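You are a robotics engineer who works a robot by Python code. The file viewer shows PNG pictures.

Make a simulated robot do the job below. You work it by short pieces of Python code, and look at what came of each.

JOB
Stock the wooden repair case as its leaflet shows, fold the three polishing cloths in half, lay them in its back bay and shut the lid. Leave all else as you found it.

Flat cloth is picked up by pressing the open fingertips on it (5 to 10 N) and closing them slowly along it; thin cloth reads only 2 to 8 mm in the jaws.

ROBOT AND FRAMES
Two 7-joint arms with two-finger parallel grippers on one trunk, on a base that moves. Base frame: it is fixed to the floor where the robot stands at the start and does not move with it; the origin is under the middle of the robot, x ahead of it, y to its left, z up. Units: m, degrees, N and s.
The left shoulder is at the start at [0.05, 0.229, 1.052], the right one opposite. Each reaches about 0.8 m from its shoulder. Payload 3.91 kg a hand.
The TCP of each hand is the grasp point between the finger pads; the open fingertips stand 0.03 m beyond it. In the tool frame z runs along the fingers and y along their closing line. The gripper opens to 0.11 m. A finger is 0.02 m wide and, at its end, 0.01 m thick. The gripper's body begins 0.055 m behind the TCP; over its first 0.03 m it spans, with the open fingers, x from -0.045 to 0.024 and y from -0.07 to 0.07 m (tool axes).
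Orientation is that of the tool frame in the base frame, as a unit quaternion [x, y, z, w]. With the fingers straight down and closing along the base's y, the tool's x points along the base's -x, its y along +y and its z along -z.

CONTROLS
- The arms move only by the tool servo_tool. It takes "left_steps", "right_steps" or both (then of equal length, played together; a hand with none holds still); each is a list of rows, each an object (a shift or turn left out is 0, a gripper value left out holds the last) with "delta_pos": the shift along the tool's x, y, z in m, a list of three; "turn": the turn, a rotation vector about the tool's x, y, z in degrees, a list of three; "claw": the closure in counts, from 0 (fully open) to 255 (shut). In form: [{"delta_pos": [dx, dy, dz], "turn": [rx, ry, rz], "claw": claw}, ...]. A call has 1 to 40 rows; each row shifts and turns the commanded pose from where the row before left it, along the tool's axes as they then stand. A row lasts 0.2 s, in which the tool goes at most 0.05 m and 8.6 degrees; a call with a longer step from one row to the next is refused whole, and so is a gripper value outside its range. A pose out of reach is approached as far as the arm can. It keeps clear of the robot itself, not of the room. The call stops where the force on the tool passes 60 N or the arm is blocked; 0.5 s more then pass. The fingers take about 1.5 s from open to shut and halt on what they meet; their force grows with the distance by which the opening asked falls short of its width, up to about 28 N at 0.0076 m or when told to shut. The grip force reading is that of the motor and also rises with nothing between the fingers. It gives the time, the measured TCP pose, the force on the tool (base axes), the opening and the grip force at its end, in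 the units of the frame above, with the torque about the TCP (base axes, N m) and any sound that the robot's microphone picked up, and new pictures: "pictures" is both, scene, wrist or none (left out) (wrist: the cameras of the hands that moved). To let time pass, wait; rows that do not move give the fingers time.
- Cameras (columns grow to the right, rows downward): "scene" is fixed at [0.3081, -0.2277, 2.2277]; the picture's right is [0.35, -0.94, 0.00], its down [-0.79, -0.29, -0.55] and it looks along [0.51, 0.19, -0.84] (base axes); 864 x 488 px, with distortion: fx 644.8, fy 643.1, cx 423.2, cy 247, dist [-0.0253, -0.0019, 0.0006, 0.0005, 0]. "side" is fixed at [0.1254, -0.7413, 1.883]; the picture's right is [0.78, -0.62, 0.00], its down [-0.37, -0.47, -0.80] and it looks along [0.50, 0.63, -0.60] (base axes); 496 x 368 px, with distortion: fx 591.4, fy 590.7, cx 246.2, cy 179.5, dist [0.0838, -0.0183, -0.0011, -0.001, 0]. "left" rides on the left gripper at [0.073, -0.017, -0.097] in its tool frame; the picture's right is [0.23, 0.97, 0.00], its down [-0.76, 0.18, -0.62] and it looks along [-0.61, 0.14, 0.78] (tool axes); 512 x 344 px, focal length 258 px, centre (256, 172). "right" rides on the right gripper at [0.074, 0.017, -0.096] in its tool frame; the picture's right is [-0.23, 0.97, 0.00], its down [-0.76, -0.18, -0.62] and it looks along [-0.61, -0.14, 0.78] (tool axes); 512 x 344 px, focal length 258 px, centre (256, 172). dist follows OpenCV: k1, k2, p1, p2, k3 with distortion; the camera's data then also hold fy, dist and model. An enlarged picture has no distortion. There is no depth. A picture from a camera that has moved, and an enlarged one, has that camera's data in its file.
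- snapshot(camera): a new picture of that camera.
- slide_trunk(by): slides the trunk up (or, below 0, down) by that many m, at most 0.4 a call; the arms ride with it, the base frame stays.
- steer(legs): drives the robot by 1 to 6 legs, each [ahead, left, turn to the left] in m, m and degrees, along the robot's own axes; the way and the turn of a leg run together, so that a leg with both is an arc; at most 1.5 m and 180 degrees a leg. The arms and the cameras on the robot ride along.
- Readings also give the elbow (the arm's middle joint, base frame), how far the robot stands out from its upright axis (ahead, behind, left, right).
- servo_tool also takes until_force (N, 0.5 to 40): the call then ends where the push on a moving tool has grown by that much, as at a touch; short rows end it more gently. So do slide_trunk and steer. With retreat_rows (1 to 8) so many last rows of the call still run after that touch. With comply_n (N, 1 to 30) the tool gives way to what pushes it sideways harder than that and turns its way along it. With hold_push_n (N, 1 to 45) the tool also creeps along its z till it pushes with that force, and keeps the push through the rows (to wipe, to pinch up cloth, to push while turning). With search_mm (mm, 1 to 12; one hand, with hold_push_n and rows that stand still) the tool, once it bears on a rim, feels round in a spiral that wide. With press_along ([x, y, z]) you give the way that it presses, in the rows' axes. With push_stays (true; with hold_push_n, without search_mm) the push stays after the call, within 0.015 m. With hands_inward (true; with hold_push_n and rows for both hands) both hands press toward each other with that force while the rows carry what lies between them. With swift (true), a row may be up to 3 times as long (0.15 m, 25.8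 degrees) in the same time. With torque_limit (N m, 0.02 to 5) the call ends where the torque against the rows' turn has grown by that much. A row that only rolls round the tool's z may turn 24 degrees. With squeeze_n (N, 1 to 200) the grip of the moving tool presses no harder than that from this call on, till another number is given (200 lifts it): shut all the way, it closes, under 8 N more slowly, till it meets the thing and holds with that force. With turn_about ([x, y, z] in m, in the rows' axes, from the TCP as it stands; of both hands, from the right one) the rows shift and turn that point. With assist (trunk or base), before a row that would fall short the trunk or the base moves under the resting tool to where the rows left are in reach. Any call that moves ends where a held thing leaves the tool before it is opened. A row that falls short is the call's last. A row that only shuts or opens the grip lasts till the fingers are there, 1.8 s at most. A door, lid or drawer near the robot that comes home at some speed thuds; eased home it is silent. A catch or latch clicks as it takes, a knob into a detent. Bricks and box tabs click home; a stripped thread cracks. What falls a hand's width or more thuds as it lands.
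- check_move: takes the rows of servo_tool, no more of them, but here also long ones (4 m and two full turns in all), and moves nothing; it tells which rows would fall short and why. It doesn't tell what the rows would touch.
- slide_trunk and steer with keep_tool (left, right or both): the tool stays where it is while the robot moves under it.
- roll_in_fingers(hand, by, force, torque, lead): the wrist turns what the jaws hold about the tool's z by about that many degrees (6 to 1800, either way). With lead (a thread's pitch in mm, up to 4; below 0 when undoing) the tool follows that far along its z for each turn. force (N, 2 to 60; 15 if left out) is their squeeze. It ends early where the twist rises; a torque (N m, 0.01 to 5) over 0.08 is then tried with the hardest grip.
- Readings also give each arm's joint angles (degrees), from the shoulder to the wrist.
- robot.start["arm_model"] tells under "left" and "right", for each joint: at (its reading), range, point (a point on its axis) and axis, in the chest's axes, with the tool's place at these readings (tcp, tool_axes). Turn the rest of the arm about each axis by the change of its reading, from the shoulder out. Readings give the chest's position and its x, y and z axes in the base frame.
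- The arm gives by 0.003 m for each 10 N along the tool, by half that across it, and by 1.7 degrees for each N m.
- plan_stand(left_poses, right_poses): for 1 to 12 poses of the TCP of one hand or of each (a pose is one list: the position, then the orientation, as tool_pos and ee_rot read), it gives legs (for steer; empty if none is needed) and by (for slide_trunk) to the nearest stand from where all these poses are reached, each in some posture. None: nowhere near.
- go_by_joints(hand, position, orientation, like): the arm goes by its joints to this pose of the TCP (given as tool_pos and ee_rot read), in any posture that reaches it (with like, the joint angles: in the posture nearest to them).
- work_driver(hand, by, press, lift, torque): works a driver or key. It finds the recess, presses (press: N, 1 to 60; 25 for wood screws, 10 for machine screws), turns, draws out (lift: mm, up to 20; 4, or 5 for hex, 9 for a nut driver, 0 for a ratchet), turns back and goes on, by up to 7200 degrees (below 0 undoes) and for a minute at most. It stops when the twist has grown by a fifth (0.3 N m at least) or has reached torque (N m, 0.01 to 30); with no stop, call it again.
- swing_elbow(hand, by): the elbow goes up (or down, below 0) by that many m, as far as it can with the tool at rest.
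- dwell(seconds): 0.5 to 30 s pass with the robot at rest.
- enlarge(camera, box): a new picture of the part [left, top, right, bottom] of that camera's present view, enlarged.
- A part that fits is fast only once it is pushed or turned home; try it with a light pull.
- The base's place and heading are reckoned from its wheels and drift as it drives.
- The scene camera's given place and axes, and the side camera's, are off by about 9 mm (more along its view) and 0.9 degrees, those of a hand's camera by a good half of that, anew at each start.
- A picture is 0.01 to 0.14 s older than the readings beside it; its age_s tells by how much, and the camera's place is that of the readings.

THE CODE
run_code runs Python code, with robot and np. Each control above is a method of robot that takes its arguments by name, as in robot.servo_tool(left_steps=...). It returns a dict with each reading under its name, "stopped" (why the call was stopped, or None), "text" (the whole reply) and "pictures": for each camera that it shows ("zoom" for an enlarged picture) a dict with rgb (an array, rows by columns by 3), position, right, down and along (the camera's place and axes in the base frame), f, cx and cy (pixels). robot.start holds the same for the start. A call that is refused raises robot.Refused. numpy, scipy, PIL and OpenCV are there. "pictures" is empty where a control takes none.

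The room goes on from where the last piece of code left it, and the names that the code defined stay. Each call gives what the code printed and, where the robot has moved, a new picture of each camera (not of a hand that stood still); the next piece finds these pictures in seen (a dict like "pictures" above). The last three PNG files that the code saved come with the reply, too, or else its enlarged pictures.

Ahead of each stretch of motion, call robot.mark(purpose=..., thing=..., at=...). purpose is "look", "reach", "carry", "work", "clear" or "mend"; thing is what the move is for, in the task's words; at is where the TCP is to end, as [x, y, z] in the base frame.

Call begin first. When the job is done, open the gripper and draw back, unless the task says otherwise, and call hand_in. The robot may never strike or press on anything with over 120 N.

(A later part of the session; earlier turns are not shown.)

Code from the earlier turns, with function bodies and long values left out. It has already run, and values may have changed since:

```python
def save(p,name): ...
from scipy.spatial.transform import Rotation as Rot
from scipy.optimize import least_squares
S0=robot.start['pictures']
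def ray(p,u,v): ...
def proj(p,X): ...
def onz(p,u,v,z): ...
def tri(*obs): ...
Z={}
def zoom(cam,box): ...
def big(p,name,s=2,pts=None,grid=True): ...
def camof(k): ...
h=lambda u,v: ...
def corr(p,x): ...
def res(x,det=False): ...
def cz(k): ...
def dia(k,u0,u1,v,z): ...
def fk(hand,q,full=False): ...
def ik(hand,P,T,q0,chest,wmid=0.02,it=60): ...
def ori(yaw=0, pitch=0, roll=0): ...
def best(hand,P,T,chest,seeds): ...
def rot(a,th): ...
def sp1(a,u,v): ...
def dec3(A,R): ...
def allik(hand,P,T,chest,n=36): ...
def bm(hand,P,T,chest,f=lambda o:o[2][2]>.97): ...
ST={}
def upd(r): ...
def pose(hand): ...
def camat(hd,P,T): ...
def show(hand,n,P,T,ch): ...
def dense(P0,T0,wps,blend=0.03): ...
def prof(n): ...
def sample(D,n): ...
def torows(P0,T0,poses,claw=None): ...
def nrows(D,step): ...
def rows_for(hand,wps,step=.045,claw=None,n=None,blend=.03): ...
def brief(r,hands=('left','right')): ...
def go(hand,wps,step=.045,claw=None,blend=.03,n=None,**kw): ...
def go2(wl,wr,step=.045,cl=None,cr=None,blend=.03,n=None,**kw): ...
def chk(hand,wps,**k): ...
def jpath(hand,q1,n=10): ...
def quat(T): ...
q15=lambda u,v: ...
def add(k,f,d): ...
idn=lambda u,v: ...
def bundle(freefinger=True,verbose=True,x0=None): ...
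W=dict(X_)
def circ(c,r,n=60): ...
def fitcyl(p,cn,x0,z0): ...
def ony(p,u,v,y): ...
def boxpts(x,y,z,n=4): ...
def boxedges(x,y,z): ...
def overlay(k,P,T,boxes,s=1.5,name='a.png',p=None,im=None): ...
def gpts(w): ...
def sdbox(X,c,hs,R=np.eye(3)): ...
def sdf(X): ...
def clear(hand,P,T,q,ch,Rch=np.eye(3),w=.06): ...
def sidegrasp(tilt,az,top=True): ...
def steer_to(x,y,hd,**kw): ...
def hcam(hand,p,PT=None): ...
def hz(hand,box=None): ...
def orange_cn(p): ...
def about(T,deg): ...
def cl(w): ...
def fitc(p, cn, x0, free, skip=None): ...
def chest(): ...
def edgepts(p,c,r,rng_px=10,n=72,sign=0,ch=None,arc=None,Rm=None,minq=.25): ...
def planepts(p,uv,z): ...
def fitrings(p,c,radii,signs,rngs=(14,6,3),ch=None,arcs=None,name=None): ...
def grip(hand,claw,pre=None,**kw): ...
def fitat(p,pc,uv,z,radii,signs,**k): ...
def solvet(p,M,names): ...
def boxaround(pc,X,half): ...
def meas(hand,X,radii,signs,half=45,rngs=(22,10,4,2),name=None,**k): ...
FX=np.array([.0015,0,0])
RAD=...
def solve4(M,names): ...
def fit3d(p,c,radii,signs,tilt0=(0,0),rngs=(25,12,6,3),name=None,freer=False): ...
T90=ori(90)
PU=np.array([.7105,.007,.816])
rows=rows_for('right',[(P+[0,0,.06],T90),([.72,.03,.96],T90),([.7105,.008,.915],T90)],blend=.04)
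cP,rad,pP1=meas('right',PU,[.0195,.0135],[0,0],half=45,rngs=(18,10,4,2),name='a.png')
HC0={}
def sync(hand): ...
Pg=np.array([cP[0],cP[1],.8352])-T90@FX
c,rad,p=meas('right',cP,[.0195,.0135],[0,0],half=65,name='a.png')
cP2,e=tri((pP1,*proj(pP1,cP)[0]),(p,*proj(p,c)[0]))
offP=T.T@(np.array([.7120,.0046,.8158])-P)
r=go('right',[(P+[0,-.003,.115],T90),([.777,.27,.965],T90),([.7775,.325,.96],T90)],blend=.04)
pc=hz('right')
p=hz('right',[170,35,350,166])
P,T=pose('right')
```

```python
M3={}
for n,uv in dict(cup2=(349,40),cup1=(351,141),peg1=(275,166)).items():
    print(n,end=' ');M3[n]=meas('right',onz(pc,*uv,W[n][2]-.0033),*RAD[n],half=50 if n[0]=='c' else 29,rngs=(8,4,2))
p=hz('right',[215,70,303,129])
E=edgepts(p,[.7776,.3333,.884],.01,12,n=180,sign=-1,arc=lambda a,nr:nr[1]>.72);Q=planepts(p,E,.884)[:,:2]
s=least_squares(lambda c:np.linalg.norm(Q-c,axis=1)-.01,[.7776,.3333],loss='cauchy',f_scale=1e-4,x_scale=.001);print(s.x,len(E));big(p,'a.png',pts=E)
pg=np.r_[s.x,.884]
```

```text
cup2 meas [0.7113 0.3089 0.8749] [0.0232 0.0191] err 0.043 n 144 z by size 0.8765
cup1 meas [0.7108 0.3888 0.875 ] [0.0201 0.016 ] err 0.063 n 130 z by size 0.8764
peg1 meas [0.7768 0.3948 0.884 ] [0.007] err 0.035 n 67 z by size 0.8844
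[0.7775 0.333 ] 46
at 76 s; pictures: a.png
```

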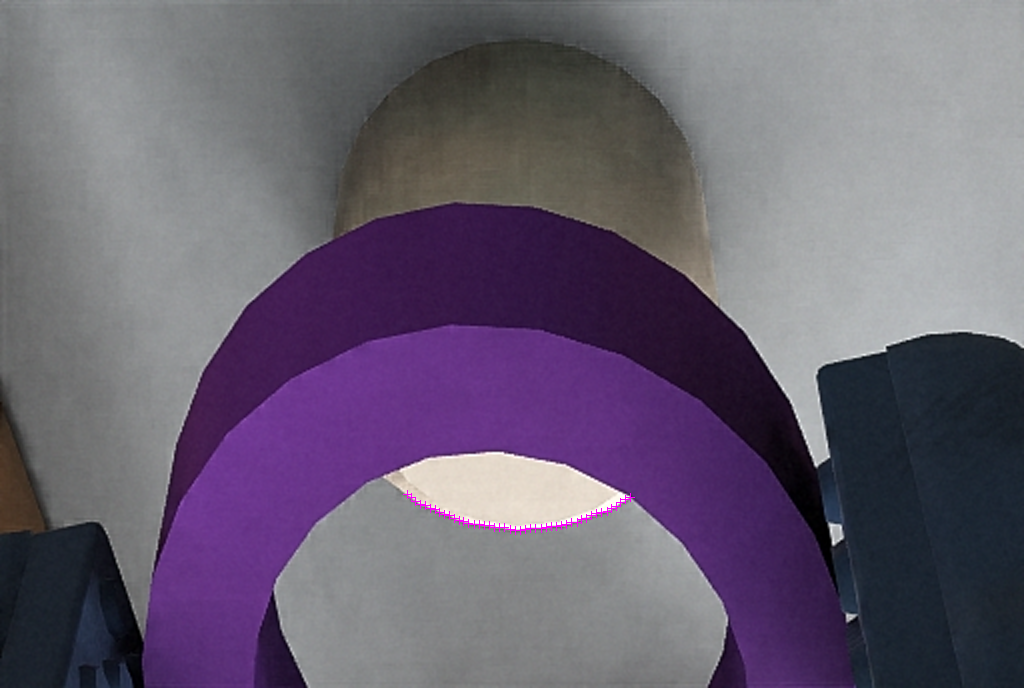

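```python
r=go('right',[(pg+[0,0,.032]-T90@offP,T90),(pg+[0,0,.0145]-T90@offP,T90)],step=.015,blend=.012,squeeze_n=3.5,claw=255)
c,rad,_=meas('right',pg,[.010],[-1],rngs=(12,6,2),arcs=[lambda a,nr:nr[1]>-.3])
P,T=pose('right');print('ring-peg',P+T@offP-c);p=hz('right',[190,75,330,169])
big(p,'a.png',pts=np.vstack([proj(p,circ(c,.01,16)),proj(p,circ(P+T@offP,.0135,24)),proj(p,circ(P+T@offP-[0,0,.014],.0135,24))]))
```

```text
t=77.4 stopped=None
 right [0.7772 0.3348 0.9184] q[0.708, -0.706, 0.002, -0.001] F[-1.0, -0.2, 2.0] w=0.0337 g=6.1 j=[ 91.   4. -99.  93.  90. -81.  -1.]
  right joints allow a turn about the tool's z of: [170.0, -170.0]
meas [0.777  0.3331 0.884 ] [0.0101] err 0.023 n 21 z by size 0.8849
ring-peg [-0.      0.0009  0.0146]
at 77 s; pictures: scene, right, side, a.png
```

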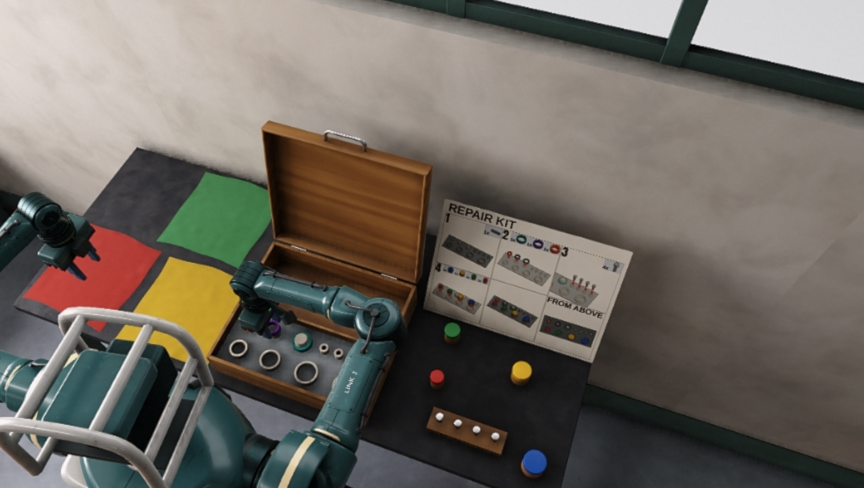

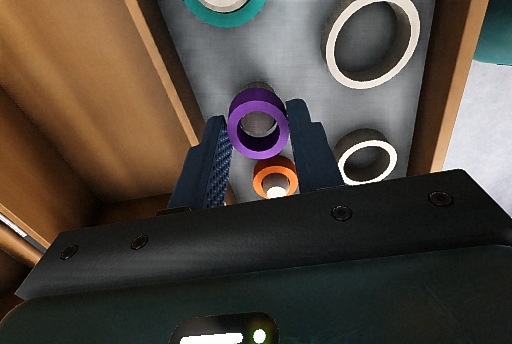

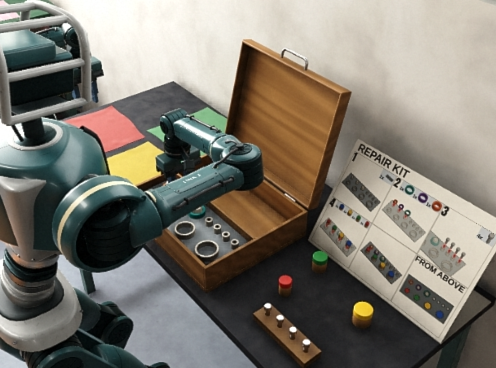

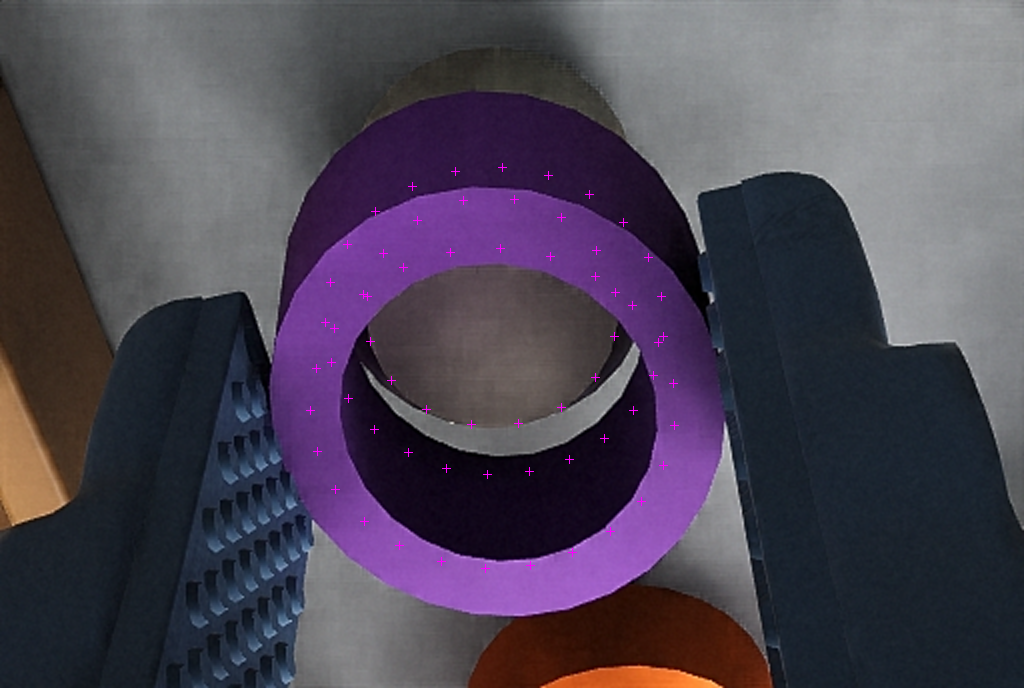

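```python
offP=np.array([-.0018,0,.0241]);pg=np.array([.7771,.3328,.8845]);P,T=pose('right')
Pt=pg-T90@offP
robot.mark(purpose='work',thing='purple ring',at=[float(Pt[0]),float(Pt[1]),.896])
r=upd(robot.servo_tool(right_steps=torows(P,T,[(np.array([Pt[0],Pt[1],z]),T90) for z in(.918,.916,.914)]),until_force=10));brief(r,('right',))
P,T=pose('right');p=hz('right',[190,75,330,169])
big(p,'a.png',pts=np.vstack([proj(p,circ(pg,.01,16)),proj(p,circ(P+T@offP,.014,24))]))
```

```text
t=78.2 stopped=None
 right [0.7776 0.3314 0.9173] q[-0.707, 0.708, 0.001, -0.001] F[-1.5, 0.7, 9.8] w=0.036 g=5.2 j=[ 91.   5. -99.  93.  90. -81.  -1.]
  right joints allow a turn about the tool's z of: [170.0, -170.0]
at 78 s; pictures: scene, right, side, a.png
```

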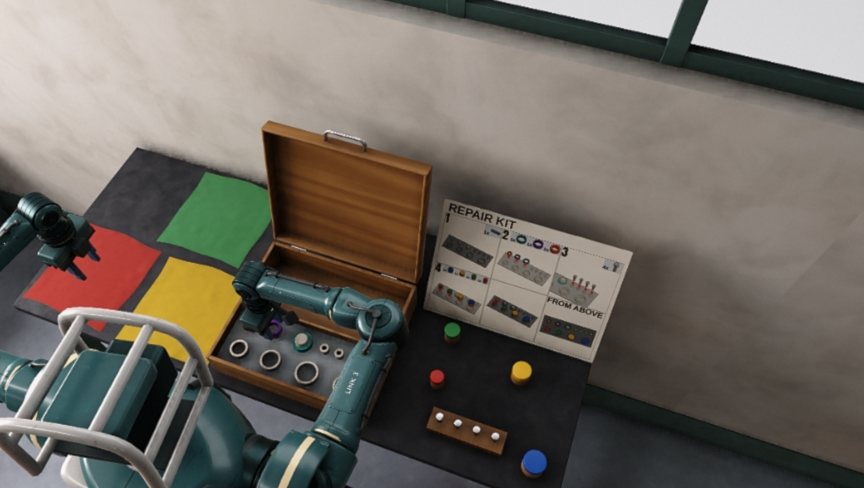

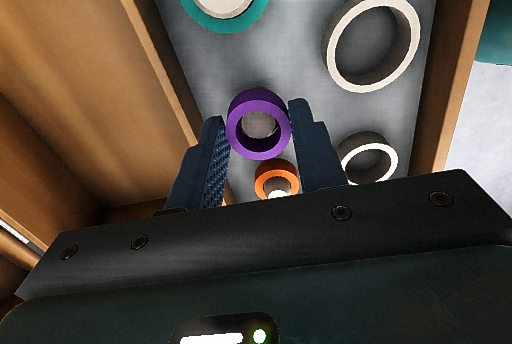

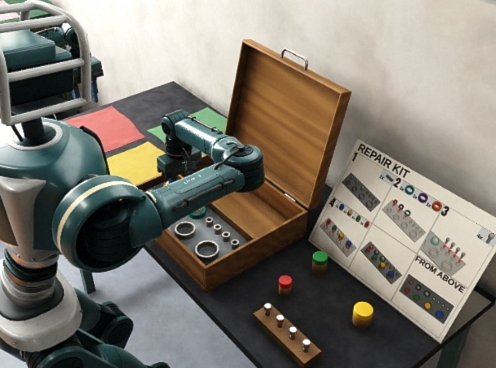

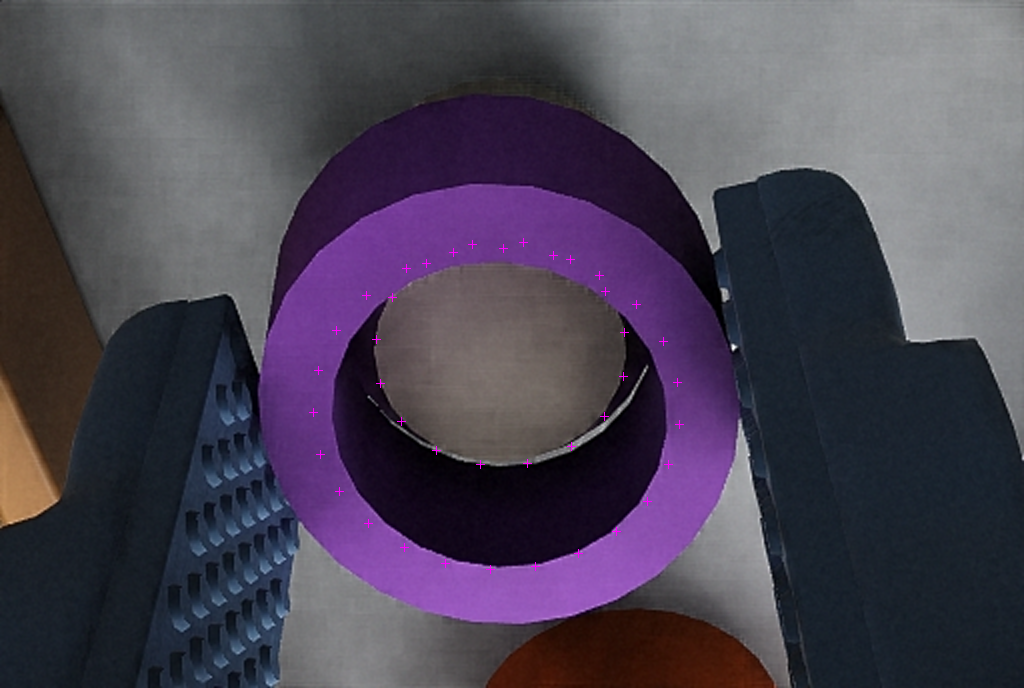

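```python
P,T=pose('right')
rows=[{'claw':255}]+torows(P,T,[(np.array([Pt[0],Pt[1],z]),T90) for z in np.arange(P[2]-.003,.886,-.003)],255)
r=upd(robot.servo_tool(right_steps=rows,until_force=22,squeeze_n=18));brief(r,('right',))
P,T=pose('right');p=hz('right',[190,75,330,169]);big(p,'a.png')
```

```text
t=80.9 stopped=None
 right [0.7773 0.3305 0.8944] q[-0.707, 0.707, -0.001, 0.003] F[-2.4, -2.4, 24.7] w=0.0393 g=18.6 j=[  89.    4. -101.   93.   89.  -78.   -1.]
  right joints allow a turn about the tool's z of: [170.0, -170.0]
at 81 s; pictures: scene, right, side, a.png
```

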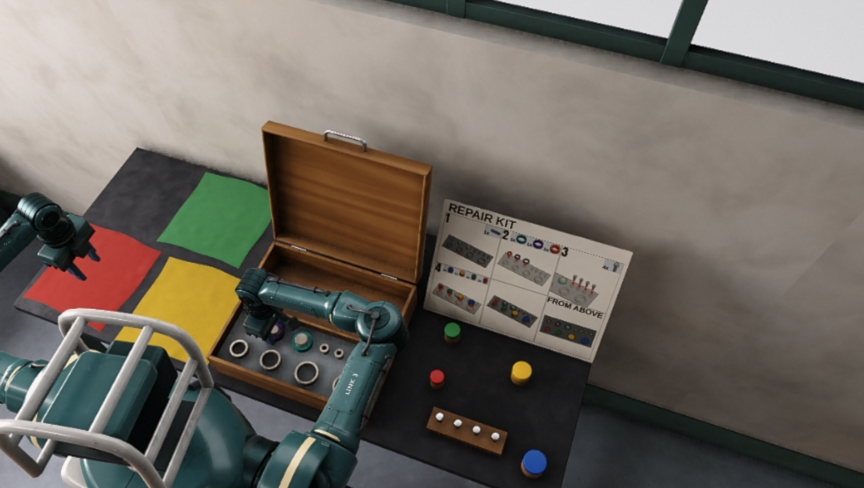

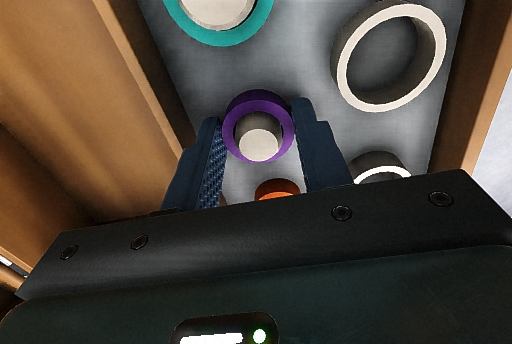

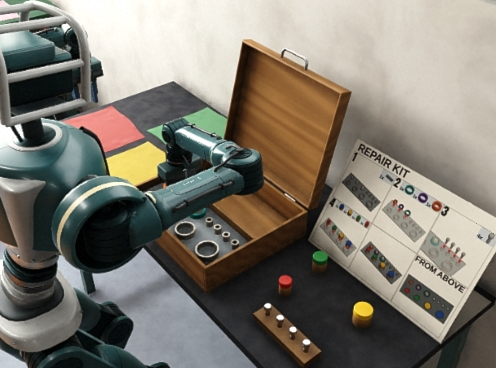

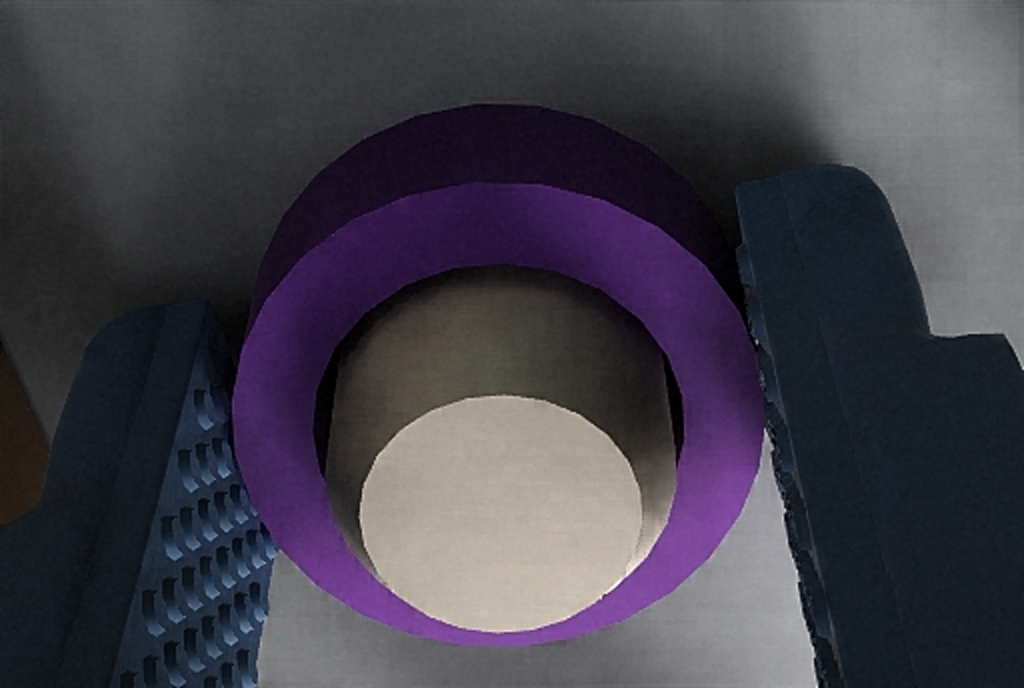

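```python
x=fit3d(p,onz(p,*h(499,415),.873),[.02],[0],rngs=(5,3,2),name='a.png')
c,rad,_=meas('right',onz(p,*h(501,513),.8845),[.010],[-1],rngs=(8,4,2))
def z_concentric(p,cxy,uv):
    o,d=ray(p,*uv);t=((np.array(cxy)-o[:2])@d[:2])/(d[:2]@d[:2]);return o+t*d
print('ring top by concentricity',z_concentric(p,c[:2],proj(p,x[:3])[0]))
big(p,'b.png',pts=np.vstack([proj(p,circ([c[0],c[1],.8595],.02,48))]))
```

```text
3d [0.7769 0.3318 0.8731] tilt [-3.5  1.3] err 0.043 43
meas [0.7769 0.3324 0.8845] [0.01] err 0.03 n 67 z by size 0.8843
ring top by concentricity [0.777  0.3324 0.8721]
at 81 s; pictures: a.png, b.png
```

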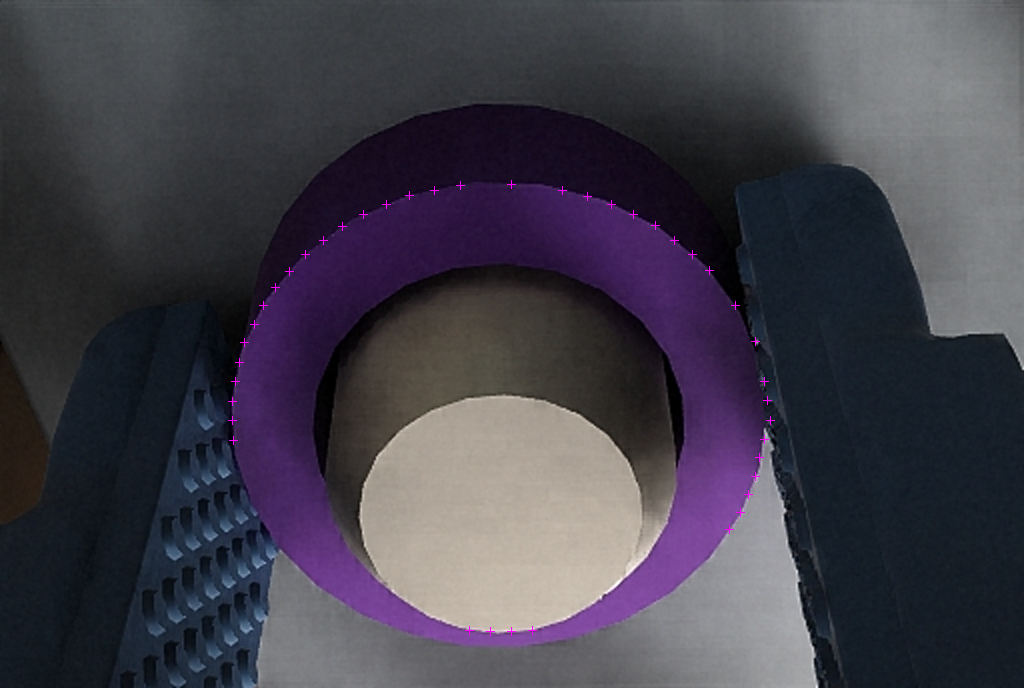

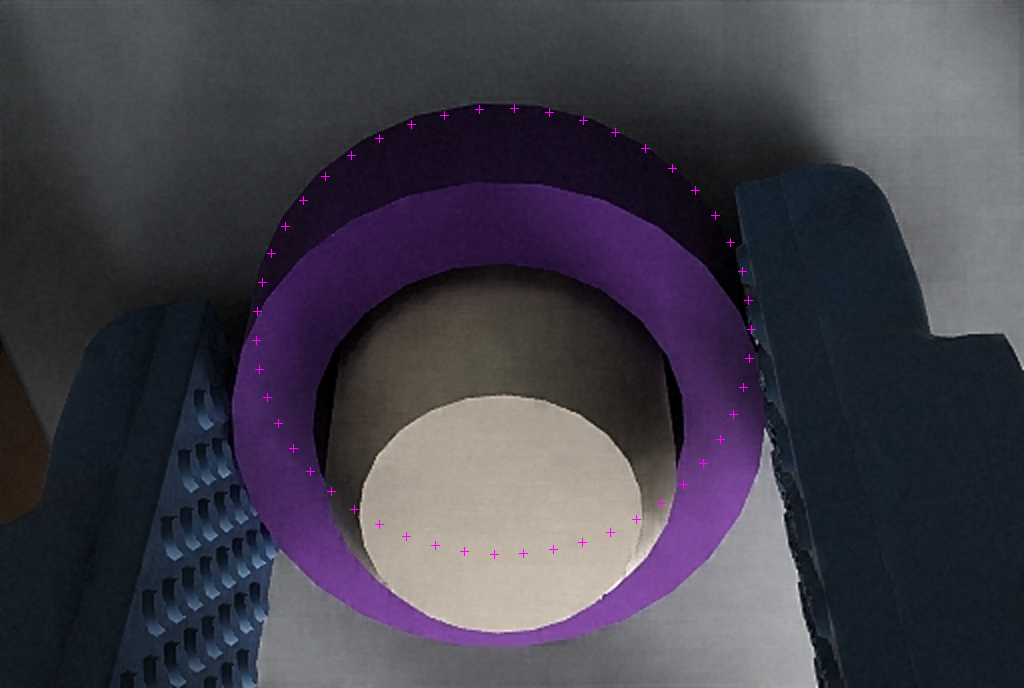

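```python
robot.mark(purpose='clear',thing='purple ring',at=[.777,.33,.95])
r=upd(robot.servo_tool(right_steps=[{'delta_pos':[0,0,-.007]},{'claw':cl(.047)}]));brief(r,('right',))
robot.mark(purpose='reach',thing='pin',at=[.729,-.09,.865])
P,T=pose('right')
rows=rows_for('right',[(P+[0,-.002,.06],T90),([.735,-.02,.96],T90),([.729,-.092,.925],T90)],blend=.04)
for d in rows[3:]: d['claw']=cl(.034)
r=upd(robot.servo_tool(right_steps=rows));brief(r,('right',))
pc=hz('right');p=hz('right',[170,0,350,135]);big(p,'a.png',pts=proj(p,[W['pin1']-[0,0,.004],W['pin2']-[0,0,.004]]))
Z['sdR']=zoom('side',[140,160,222,222]);big(Z['sdR'],'b.png')
```

```text
t=81.5 stopped=None
 right [0.7761 0.3299 0.8917] q[0.707, -0.707, 0.002, -0.001] F[-3.6, -0.9, 5.5] w=0.0465 g=0.0 j=[  89.    4. -102.   93.   88.  -78.   -0.]
  right joints allow a turn about the tool's z of: [170.0, -170.0]
t=84.6 stopped=None
 right [ 0.7297 -0.0914  0.9234] q[-0.707, 0.708, 0.001, -0.004] F[-0.2, -0.1, 0.4] w=0.034 g=0.1 j=[  94.   85. -102.  125.   86.  -84.  -50.]
  right joints allow a turn about the tool's z of: [220.0, -120.0]
at 85 s; pictures: scene, right, side, a.png, b.png
```

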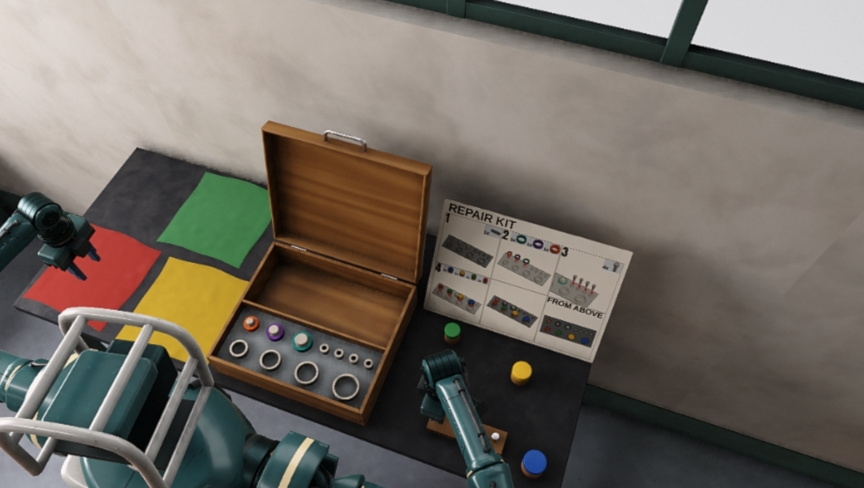

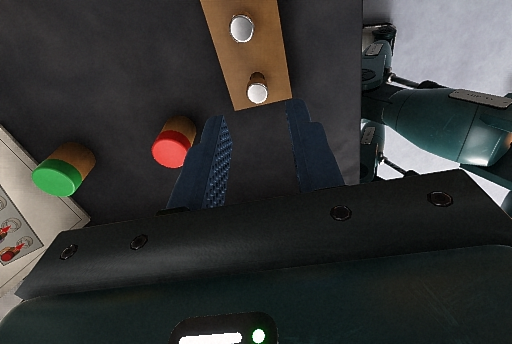

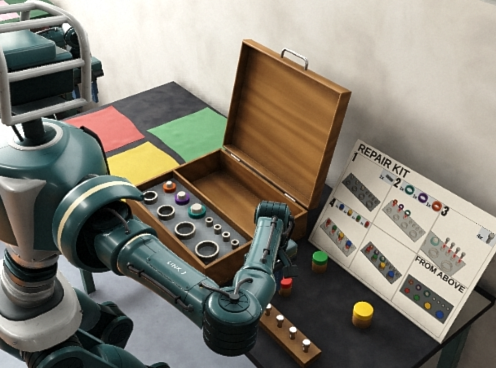

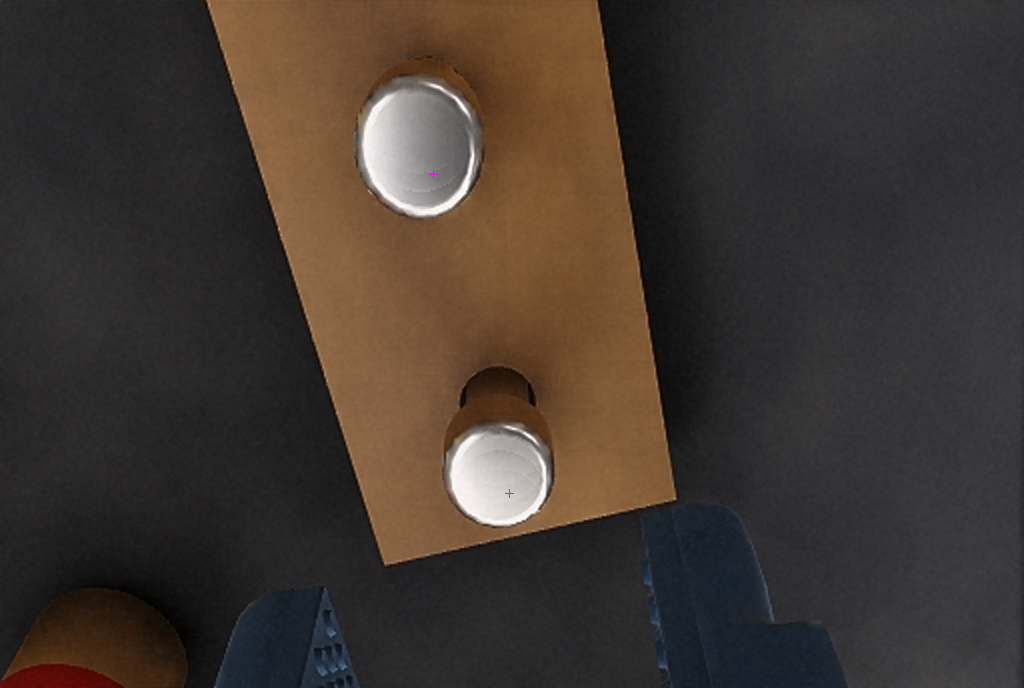

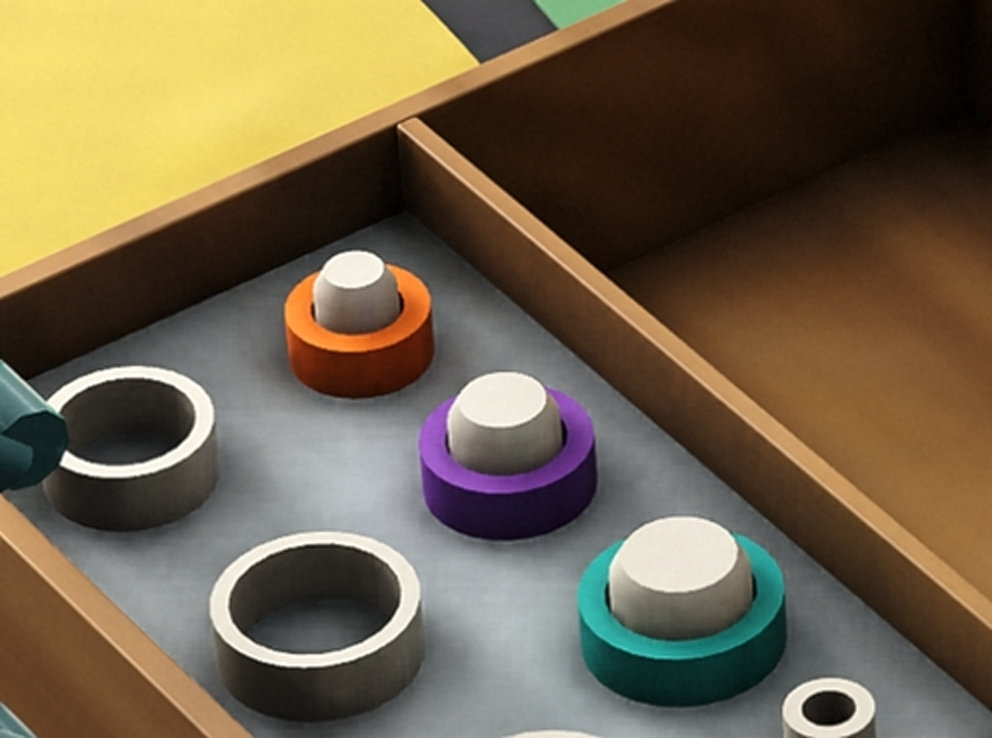

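```python
zP=.8445
far=lambda a,nr:nr[1]>-.25
c1,rad,p1=meas('right',onz(p,*h(498,472),zP-.001),[.008],[0],half=29,rngs=(10,5,2),arcs=[far],name='a.png')
c2,rad,p2=meas('right',onz(p,*h(420,144),zP-.001),[.008],[0],half=29,rngs=(10,5,2),arcs=[far],name='b.png')
print(np.linalg.norm(c1-c2),W['pin1']-W['pin2'])
print('block corners',onz(p,*h(385,565),.819),onz(p,*h(676,499),.819))
save(zoom('side',[255,290,337,352]),'c.png')
```

```text
meas [ 0.7296 -0.0897  0.8435] [0.007] err 0.043 n 34 z by size 0.8172
meas [ 0.7297 -0.1326  0.8435] [0.0071] err 0.07 n 34 z by size 0.8217
0.04289774984633425 [-0.0002  0.0422 -0.0001]
block corners [ 0.7541 -0.07    0.819 ] [ 0.7044 -0.0705  0.819 ]
at 85 s; pictures: a.png, b.png, c.png
```

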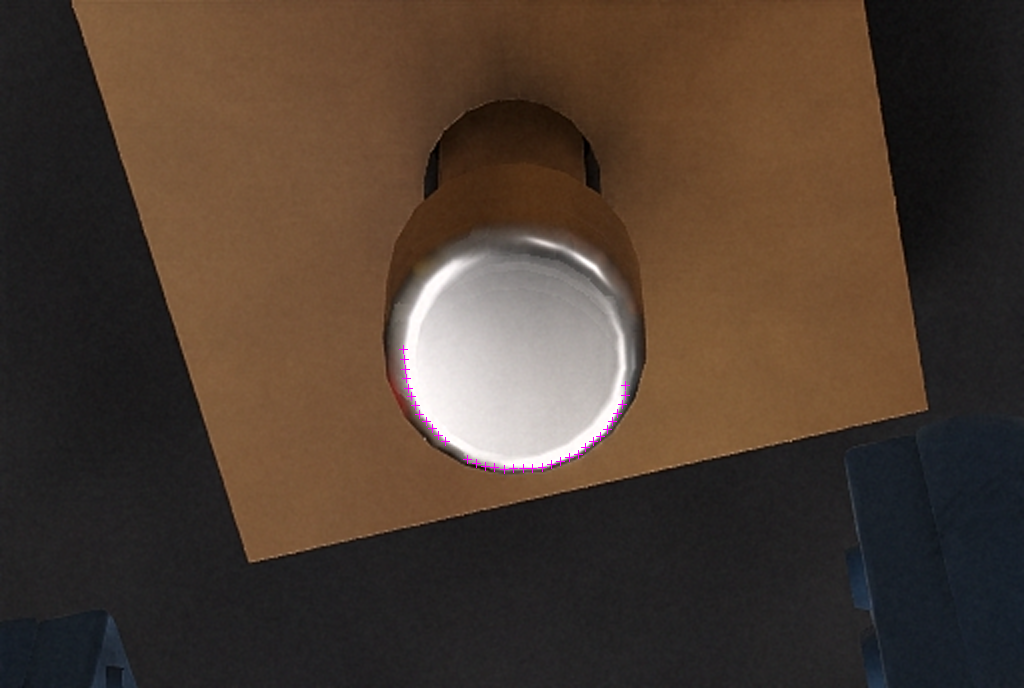

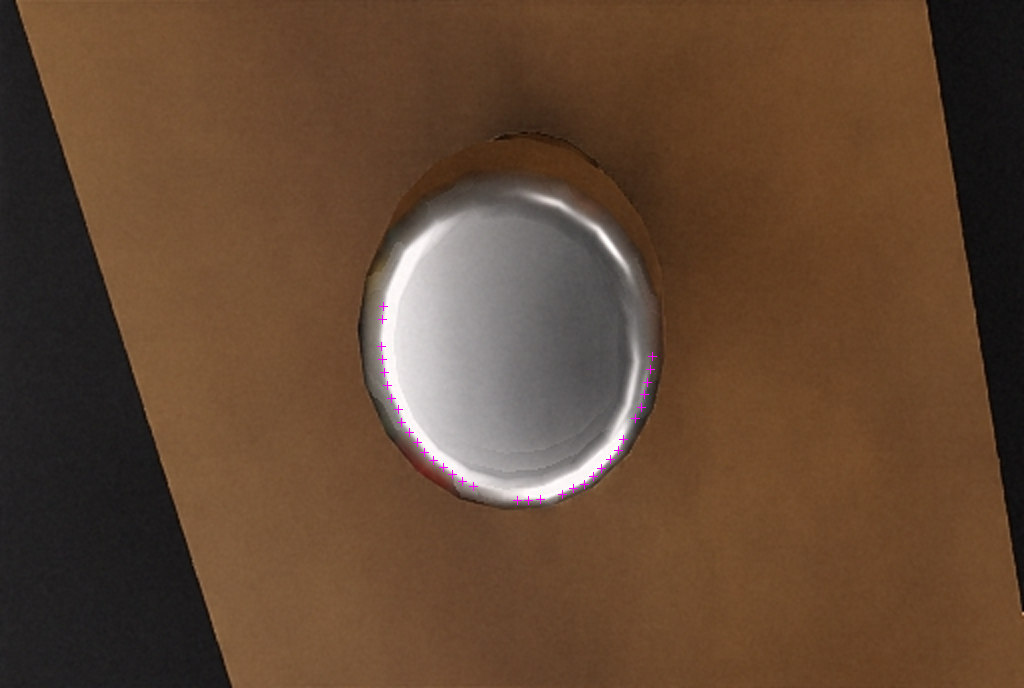

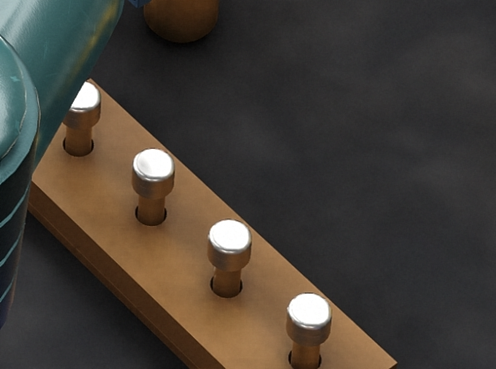

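```python
def circ3(p,uvs,z):
    Q=planepts(p,np.array([h(*a) for a in uvs]),z)[:,:2]
    s=least_squares(lambda x:np.linalg.norm(Q-x[:2],axis=1)-x[2],np.r_[Q.mean(0),.007],x_scale=.001);return s.x
hd1=[(385,335),(390,385),(426,441),(520,473),(590,452),(636,398),(646,345)]
hd2=[(359,330),(365,385),(417,470),(520,509),(600,478),(648,415),(663,340)]
for z in(.8405,.8425,.8445): 
    a=circ3(p1,hd1,z);b=circ3(p2,hd2,z);print(z,a,b,a[1]-b[1])
print('hole',circ3(p1,[(424,190),(428,160),(455,122),(515,99),(570,118),(596,152),(602,188)],.818))
print('head bottom',[circ3(p1,[(388,280),(398,232),(440,187),(515,163),(590,187),(630,230),(641,275)],z) for z in(.830,.833)])
print('shank',np.linalg.norm(onz(p1,*h(439,170),.82)-onz(p1,*h(584,170),.82)))
```

```text
0.8405 [ 0.7298 -0.0893  0.0082] [ 0.7302 -0.1326  0.0082] 0.04327251322889088
0.8425 [ 0.7297 -0.09    0.0081] [ 0.7301 -0.1329  0.0081] 0.04280743445229093
0.8445 [ 0.7295 -0.0908  0.008 ] [ 0.7299 -0.1332  0.008 ] 0.04234235567571072
hole [ 0.7295 -0.0915  0.006 ]
head bottom [array([ 0.7299, -0.0891,  0.0083]), array([ 0.7297, -0.0901,  0.0082])]
shank 0.009676216171519482
at 85 s; pictures: none, as the robot has not moved
```

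```python
pin=np.array([.7295,-.091,.8455]);Pg=pin+[0,0,.0175]-T90@np.array([.001,0,0])
robot.mark(purpose='reach',thing='pin',at=[float(v) for v in Pg])
r=go('right',[(Pg,T90)],step=.02)
P,T=pose('right');p=hz('right',[205,85,311,156]);big(p,'a.png',pts=np.vstack([proj(p,circ(pin-[0,0,.001],.008,16)),proj(p,circ([.7295,-.0915,.818],.006,12))]));print(T.T@(pin-P))
```

```text
t=86.0 stopped=None
 right [ 0.7303 -0.0902  0.8636] q[-0.707, 0.707, -0.001, 0.0] F[0.0, 0.0, 0.2] w=0.034 g=0.2 j=[  86.   83. -106.  122.   78.  -74.  -48.]
  right joints allow a turn about the tool's z of: [220.0, -120.0]
[0.0008 0.0008 0.0181]
at 86 s; pictures: scene, right, side, a.png
```

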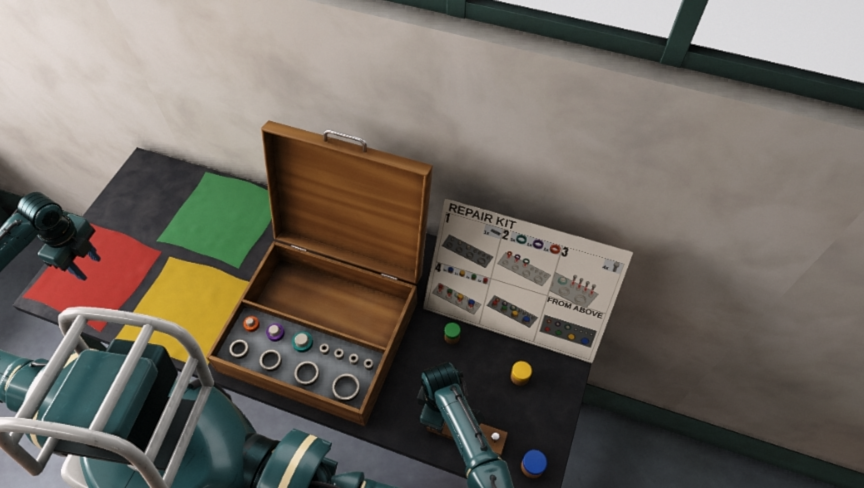

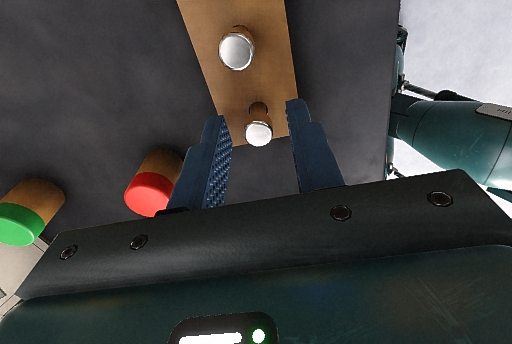

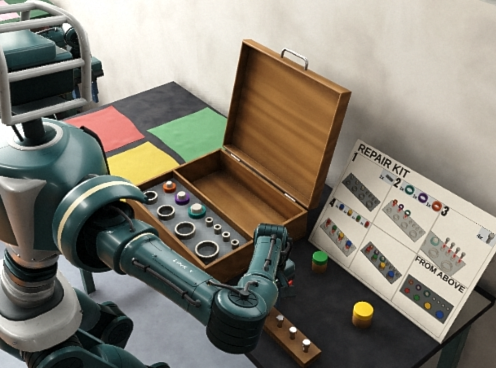

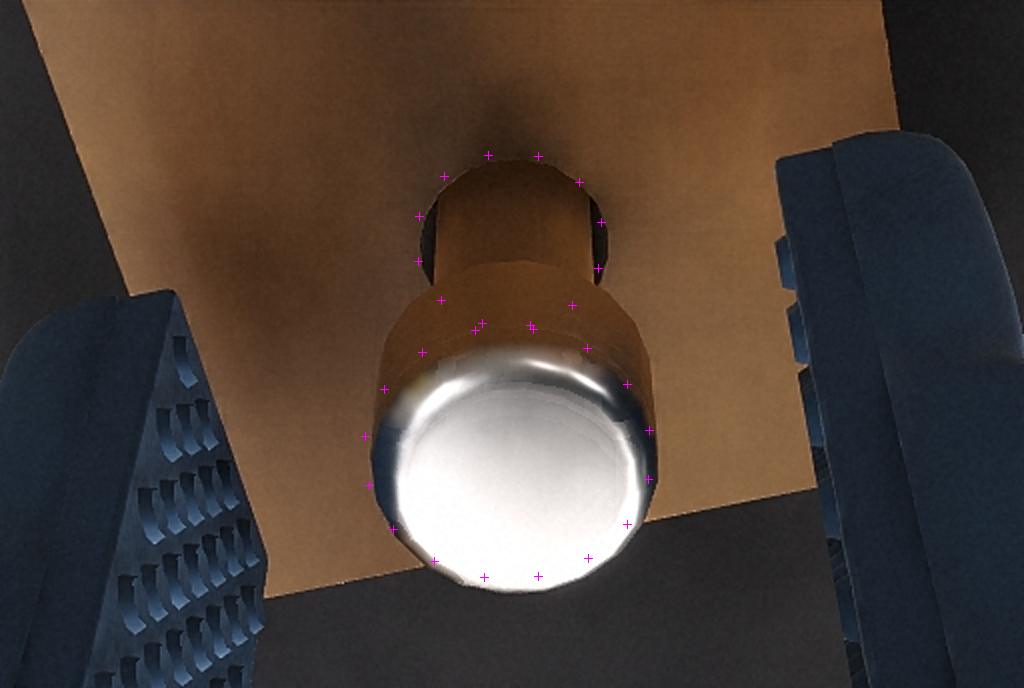

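```python
SO={'so1':np.array([.7773,.2072,.880]),'so2':np.array([.7775,.1715,.880]),'so3':np.array([.7777,.1358,.880]),'so4':np.array([.7779,.1,.880])}
P,T=pose('right')
r=grip('right',255,pre=torows(P,T,[(P+[-.0008,0,0],T90)],255),squeeze_n=20)
P,T=pose('right');pG=hz('right',[205,85,311,156]);PG1=(P,T);big(pG,'a.png')
robot.mark(purpose='carry',thing='pin',at=[.777,.207,.925])
r=go('right',[(P+[0,0,.075],T90),([.765,.05,.985],T90),([.7778,.2065,.972],T90)],blend=.035)
pc=hz('right');p=hz('right',[205,65,311,156]);big(p,'b.png',pts=proj(p,circ(SO['so1'],.0059,12)))
```

```text
t=86.9 stopped=None
 right [ 0.7288 -0.09    0.8635] q[-0.707, 0.707, 0.002, 0.002] F[-0.1, -0.3, 0.3] w=0.0152 g=6.7 j=[  86.   83. -106.  122.   79.  -73.  -48.]
  right joints allow a turn about the tool's z of: [220.0, -120.0]
t=89.5 stopped=None
 right [0.7773 0.2065 0.9722] q[-0.706, 0.708, -0.002, 0.002] F[0.0, -0.1, 0.0] w=0.0145 g=16.5 j=[ 98.  28. -97. 112.  95. -84.  -6.]
  right joints allow a turn about the tool's z of: [180.0, -160.0]
at 90 s; pictures: scene, right, side, a.png, b.png
```

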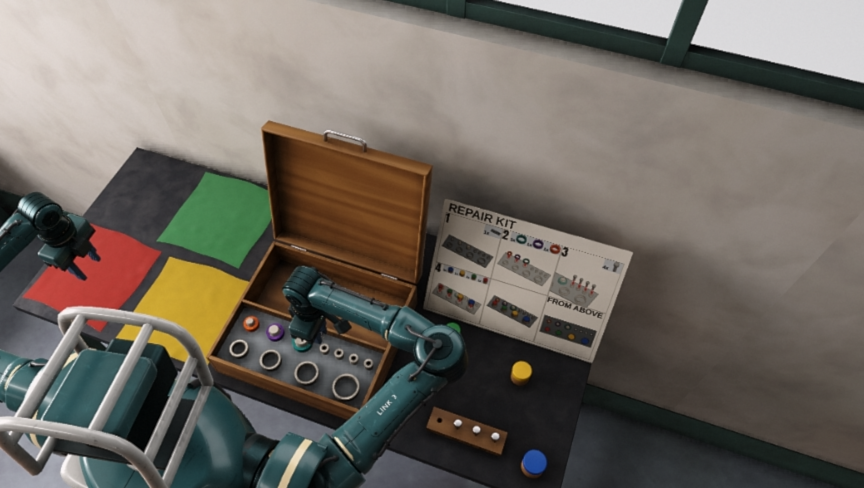

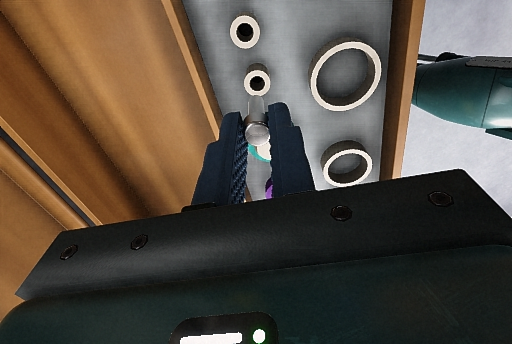

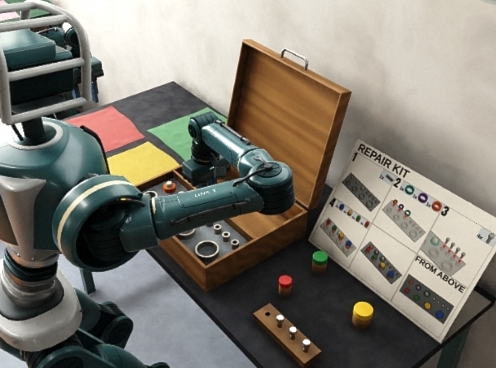

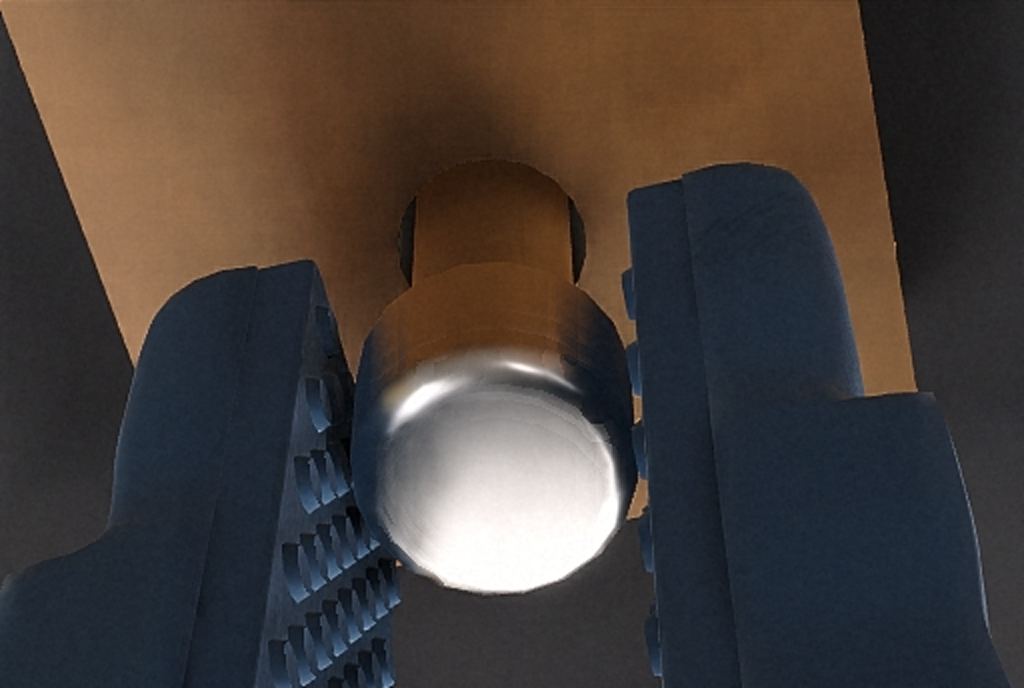

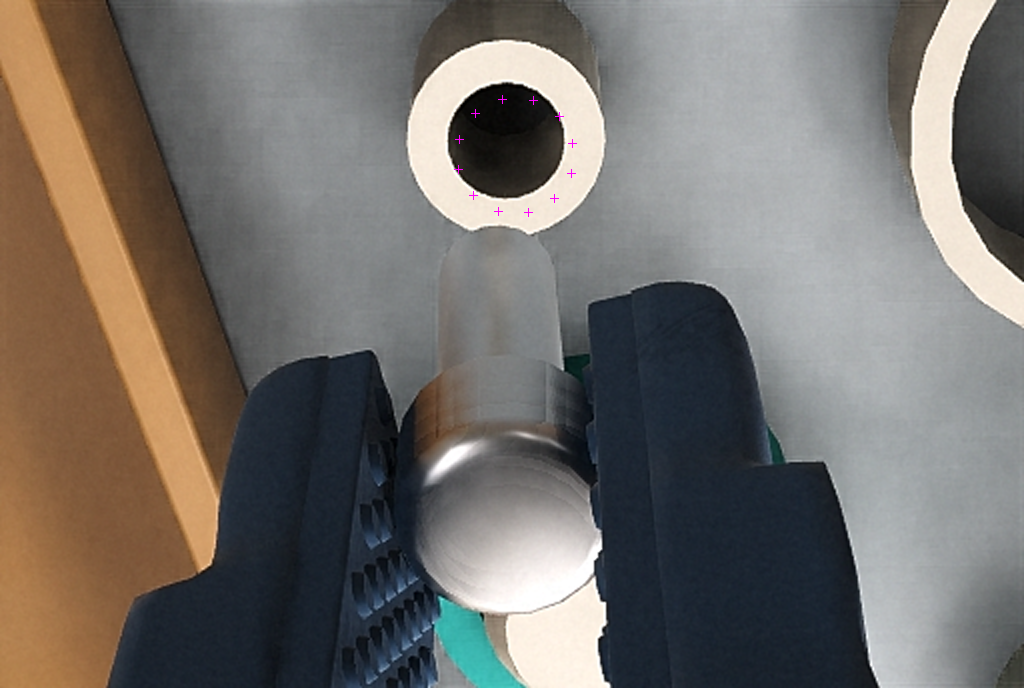

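```python
def sock(n,guess=None):
    c,rad,p=meas('right',SO[n] if guess is None else guess,[.010,.006],[-1,1],half=29,rngs=(12,6,3,2))
    o=p['position'];k=.010/rad[0];return c,o+(c-o)*k
hdG=[(351,470),(357,505),(392,560),(495,594),(570,577),(620,528),(637,465)]
for z in(.8425,.8445,.846):print(z,circ3(pG,hdG,z))
holeG=[(398,240),(403,215),(430,180),(490,157),(550,175),(578,208),(586,243)]
for z in(.816,.818,.82):print(z,circ3(pG,holeG,z))
cs,cs2=sock('so1');print(cs,cs2)
P,T=pose('right');a=circ3(pG,hdG,.8445);offH=PG1[1].T@(np.r_[a[:2],.8445]-PG1[0]);print('offH',offH)
for L in(.036,.040,.044):
    print(L,(proj(p,circ(P+T@(offH+[0,0,L]),.005,72))*2+.5).min(0),(proj(p,circ(P+T@(offH+[0,0,L]),.005,72))*2+.5).max(0))
print((proj(p,circ(P+T@offH,.008,72))*2+.5).min(0),(proj(p,circ(P+T@offH,.008,72))*2+.5).max(0))
Z['tip']=hz('right',[225,85,290,129]);big(Z['tip'],'a.png')
```

```text
0.8425 [ 0.7294 -0.0887  0.0081]
0.8445 [ 0.7292 -0.0899  0.008 ]
0.846 [ 0.7289 -0.0908  0.0079]
0.816 [ 0.7294 -0.0901  0.0061]
0.818 [ 0.7292 -0.091   0.006 ]
0.82 [ 0.729  -0.092   0.0059]
meas [0.7779 0.2055 0.88  ] [0.0099 0.0059] err 0.027 n 138 z by size 0.8783
[0.7779 0.2055 0.88  ] [0.7781 0.2061 0.8783]
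offH [ 0.     -0.0004  0.019 ]
0.036 [444.3279 253.2178] [560.7997 362.6444]
0.04 [445.6888 234.3878] [560.033  342.5314]
0.044 [447.0008 216.2453] [559.2939 323.1267]
[387.3602 422.6494] [611.329  617.6767]
at 90 s; pictures: a.png
```

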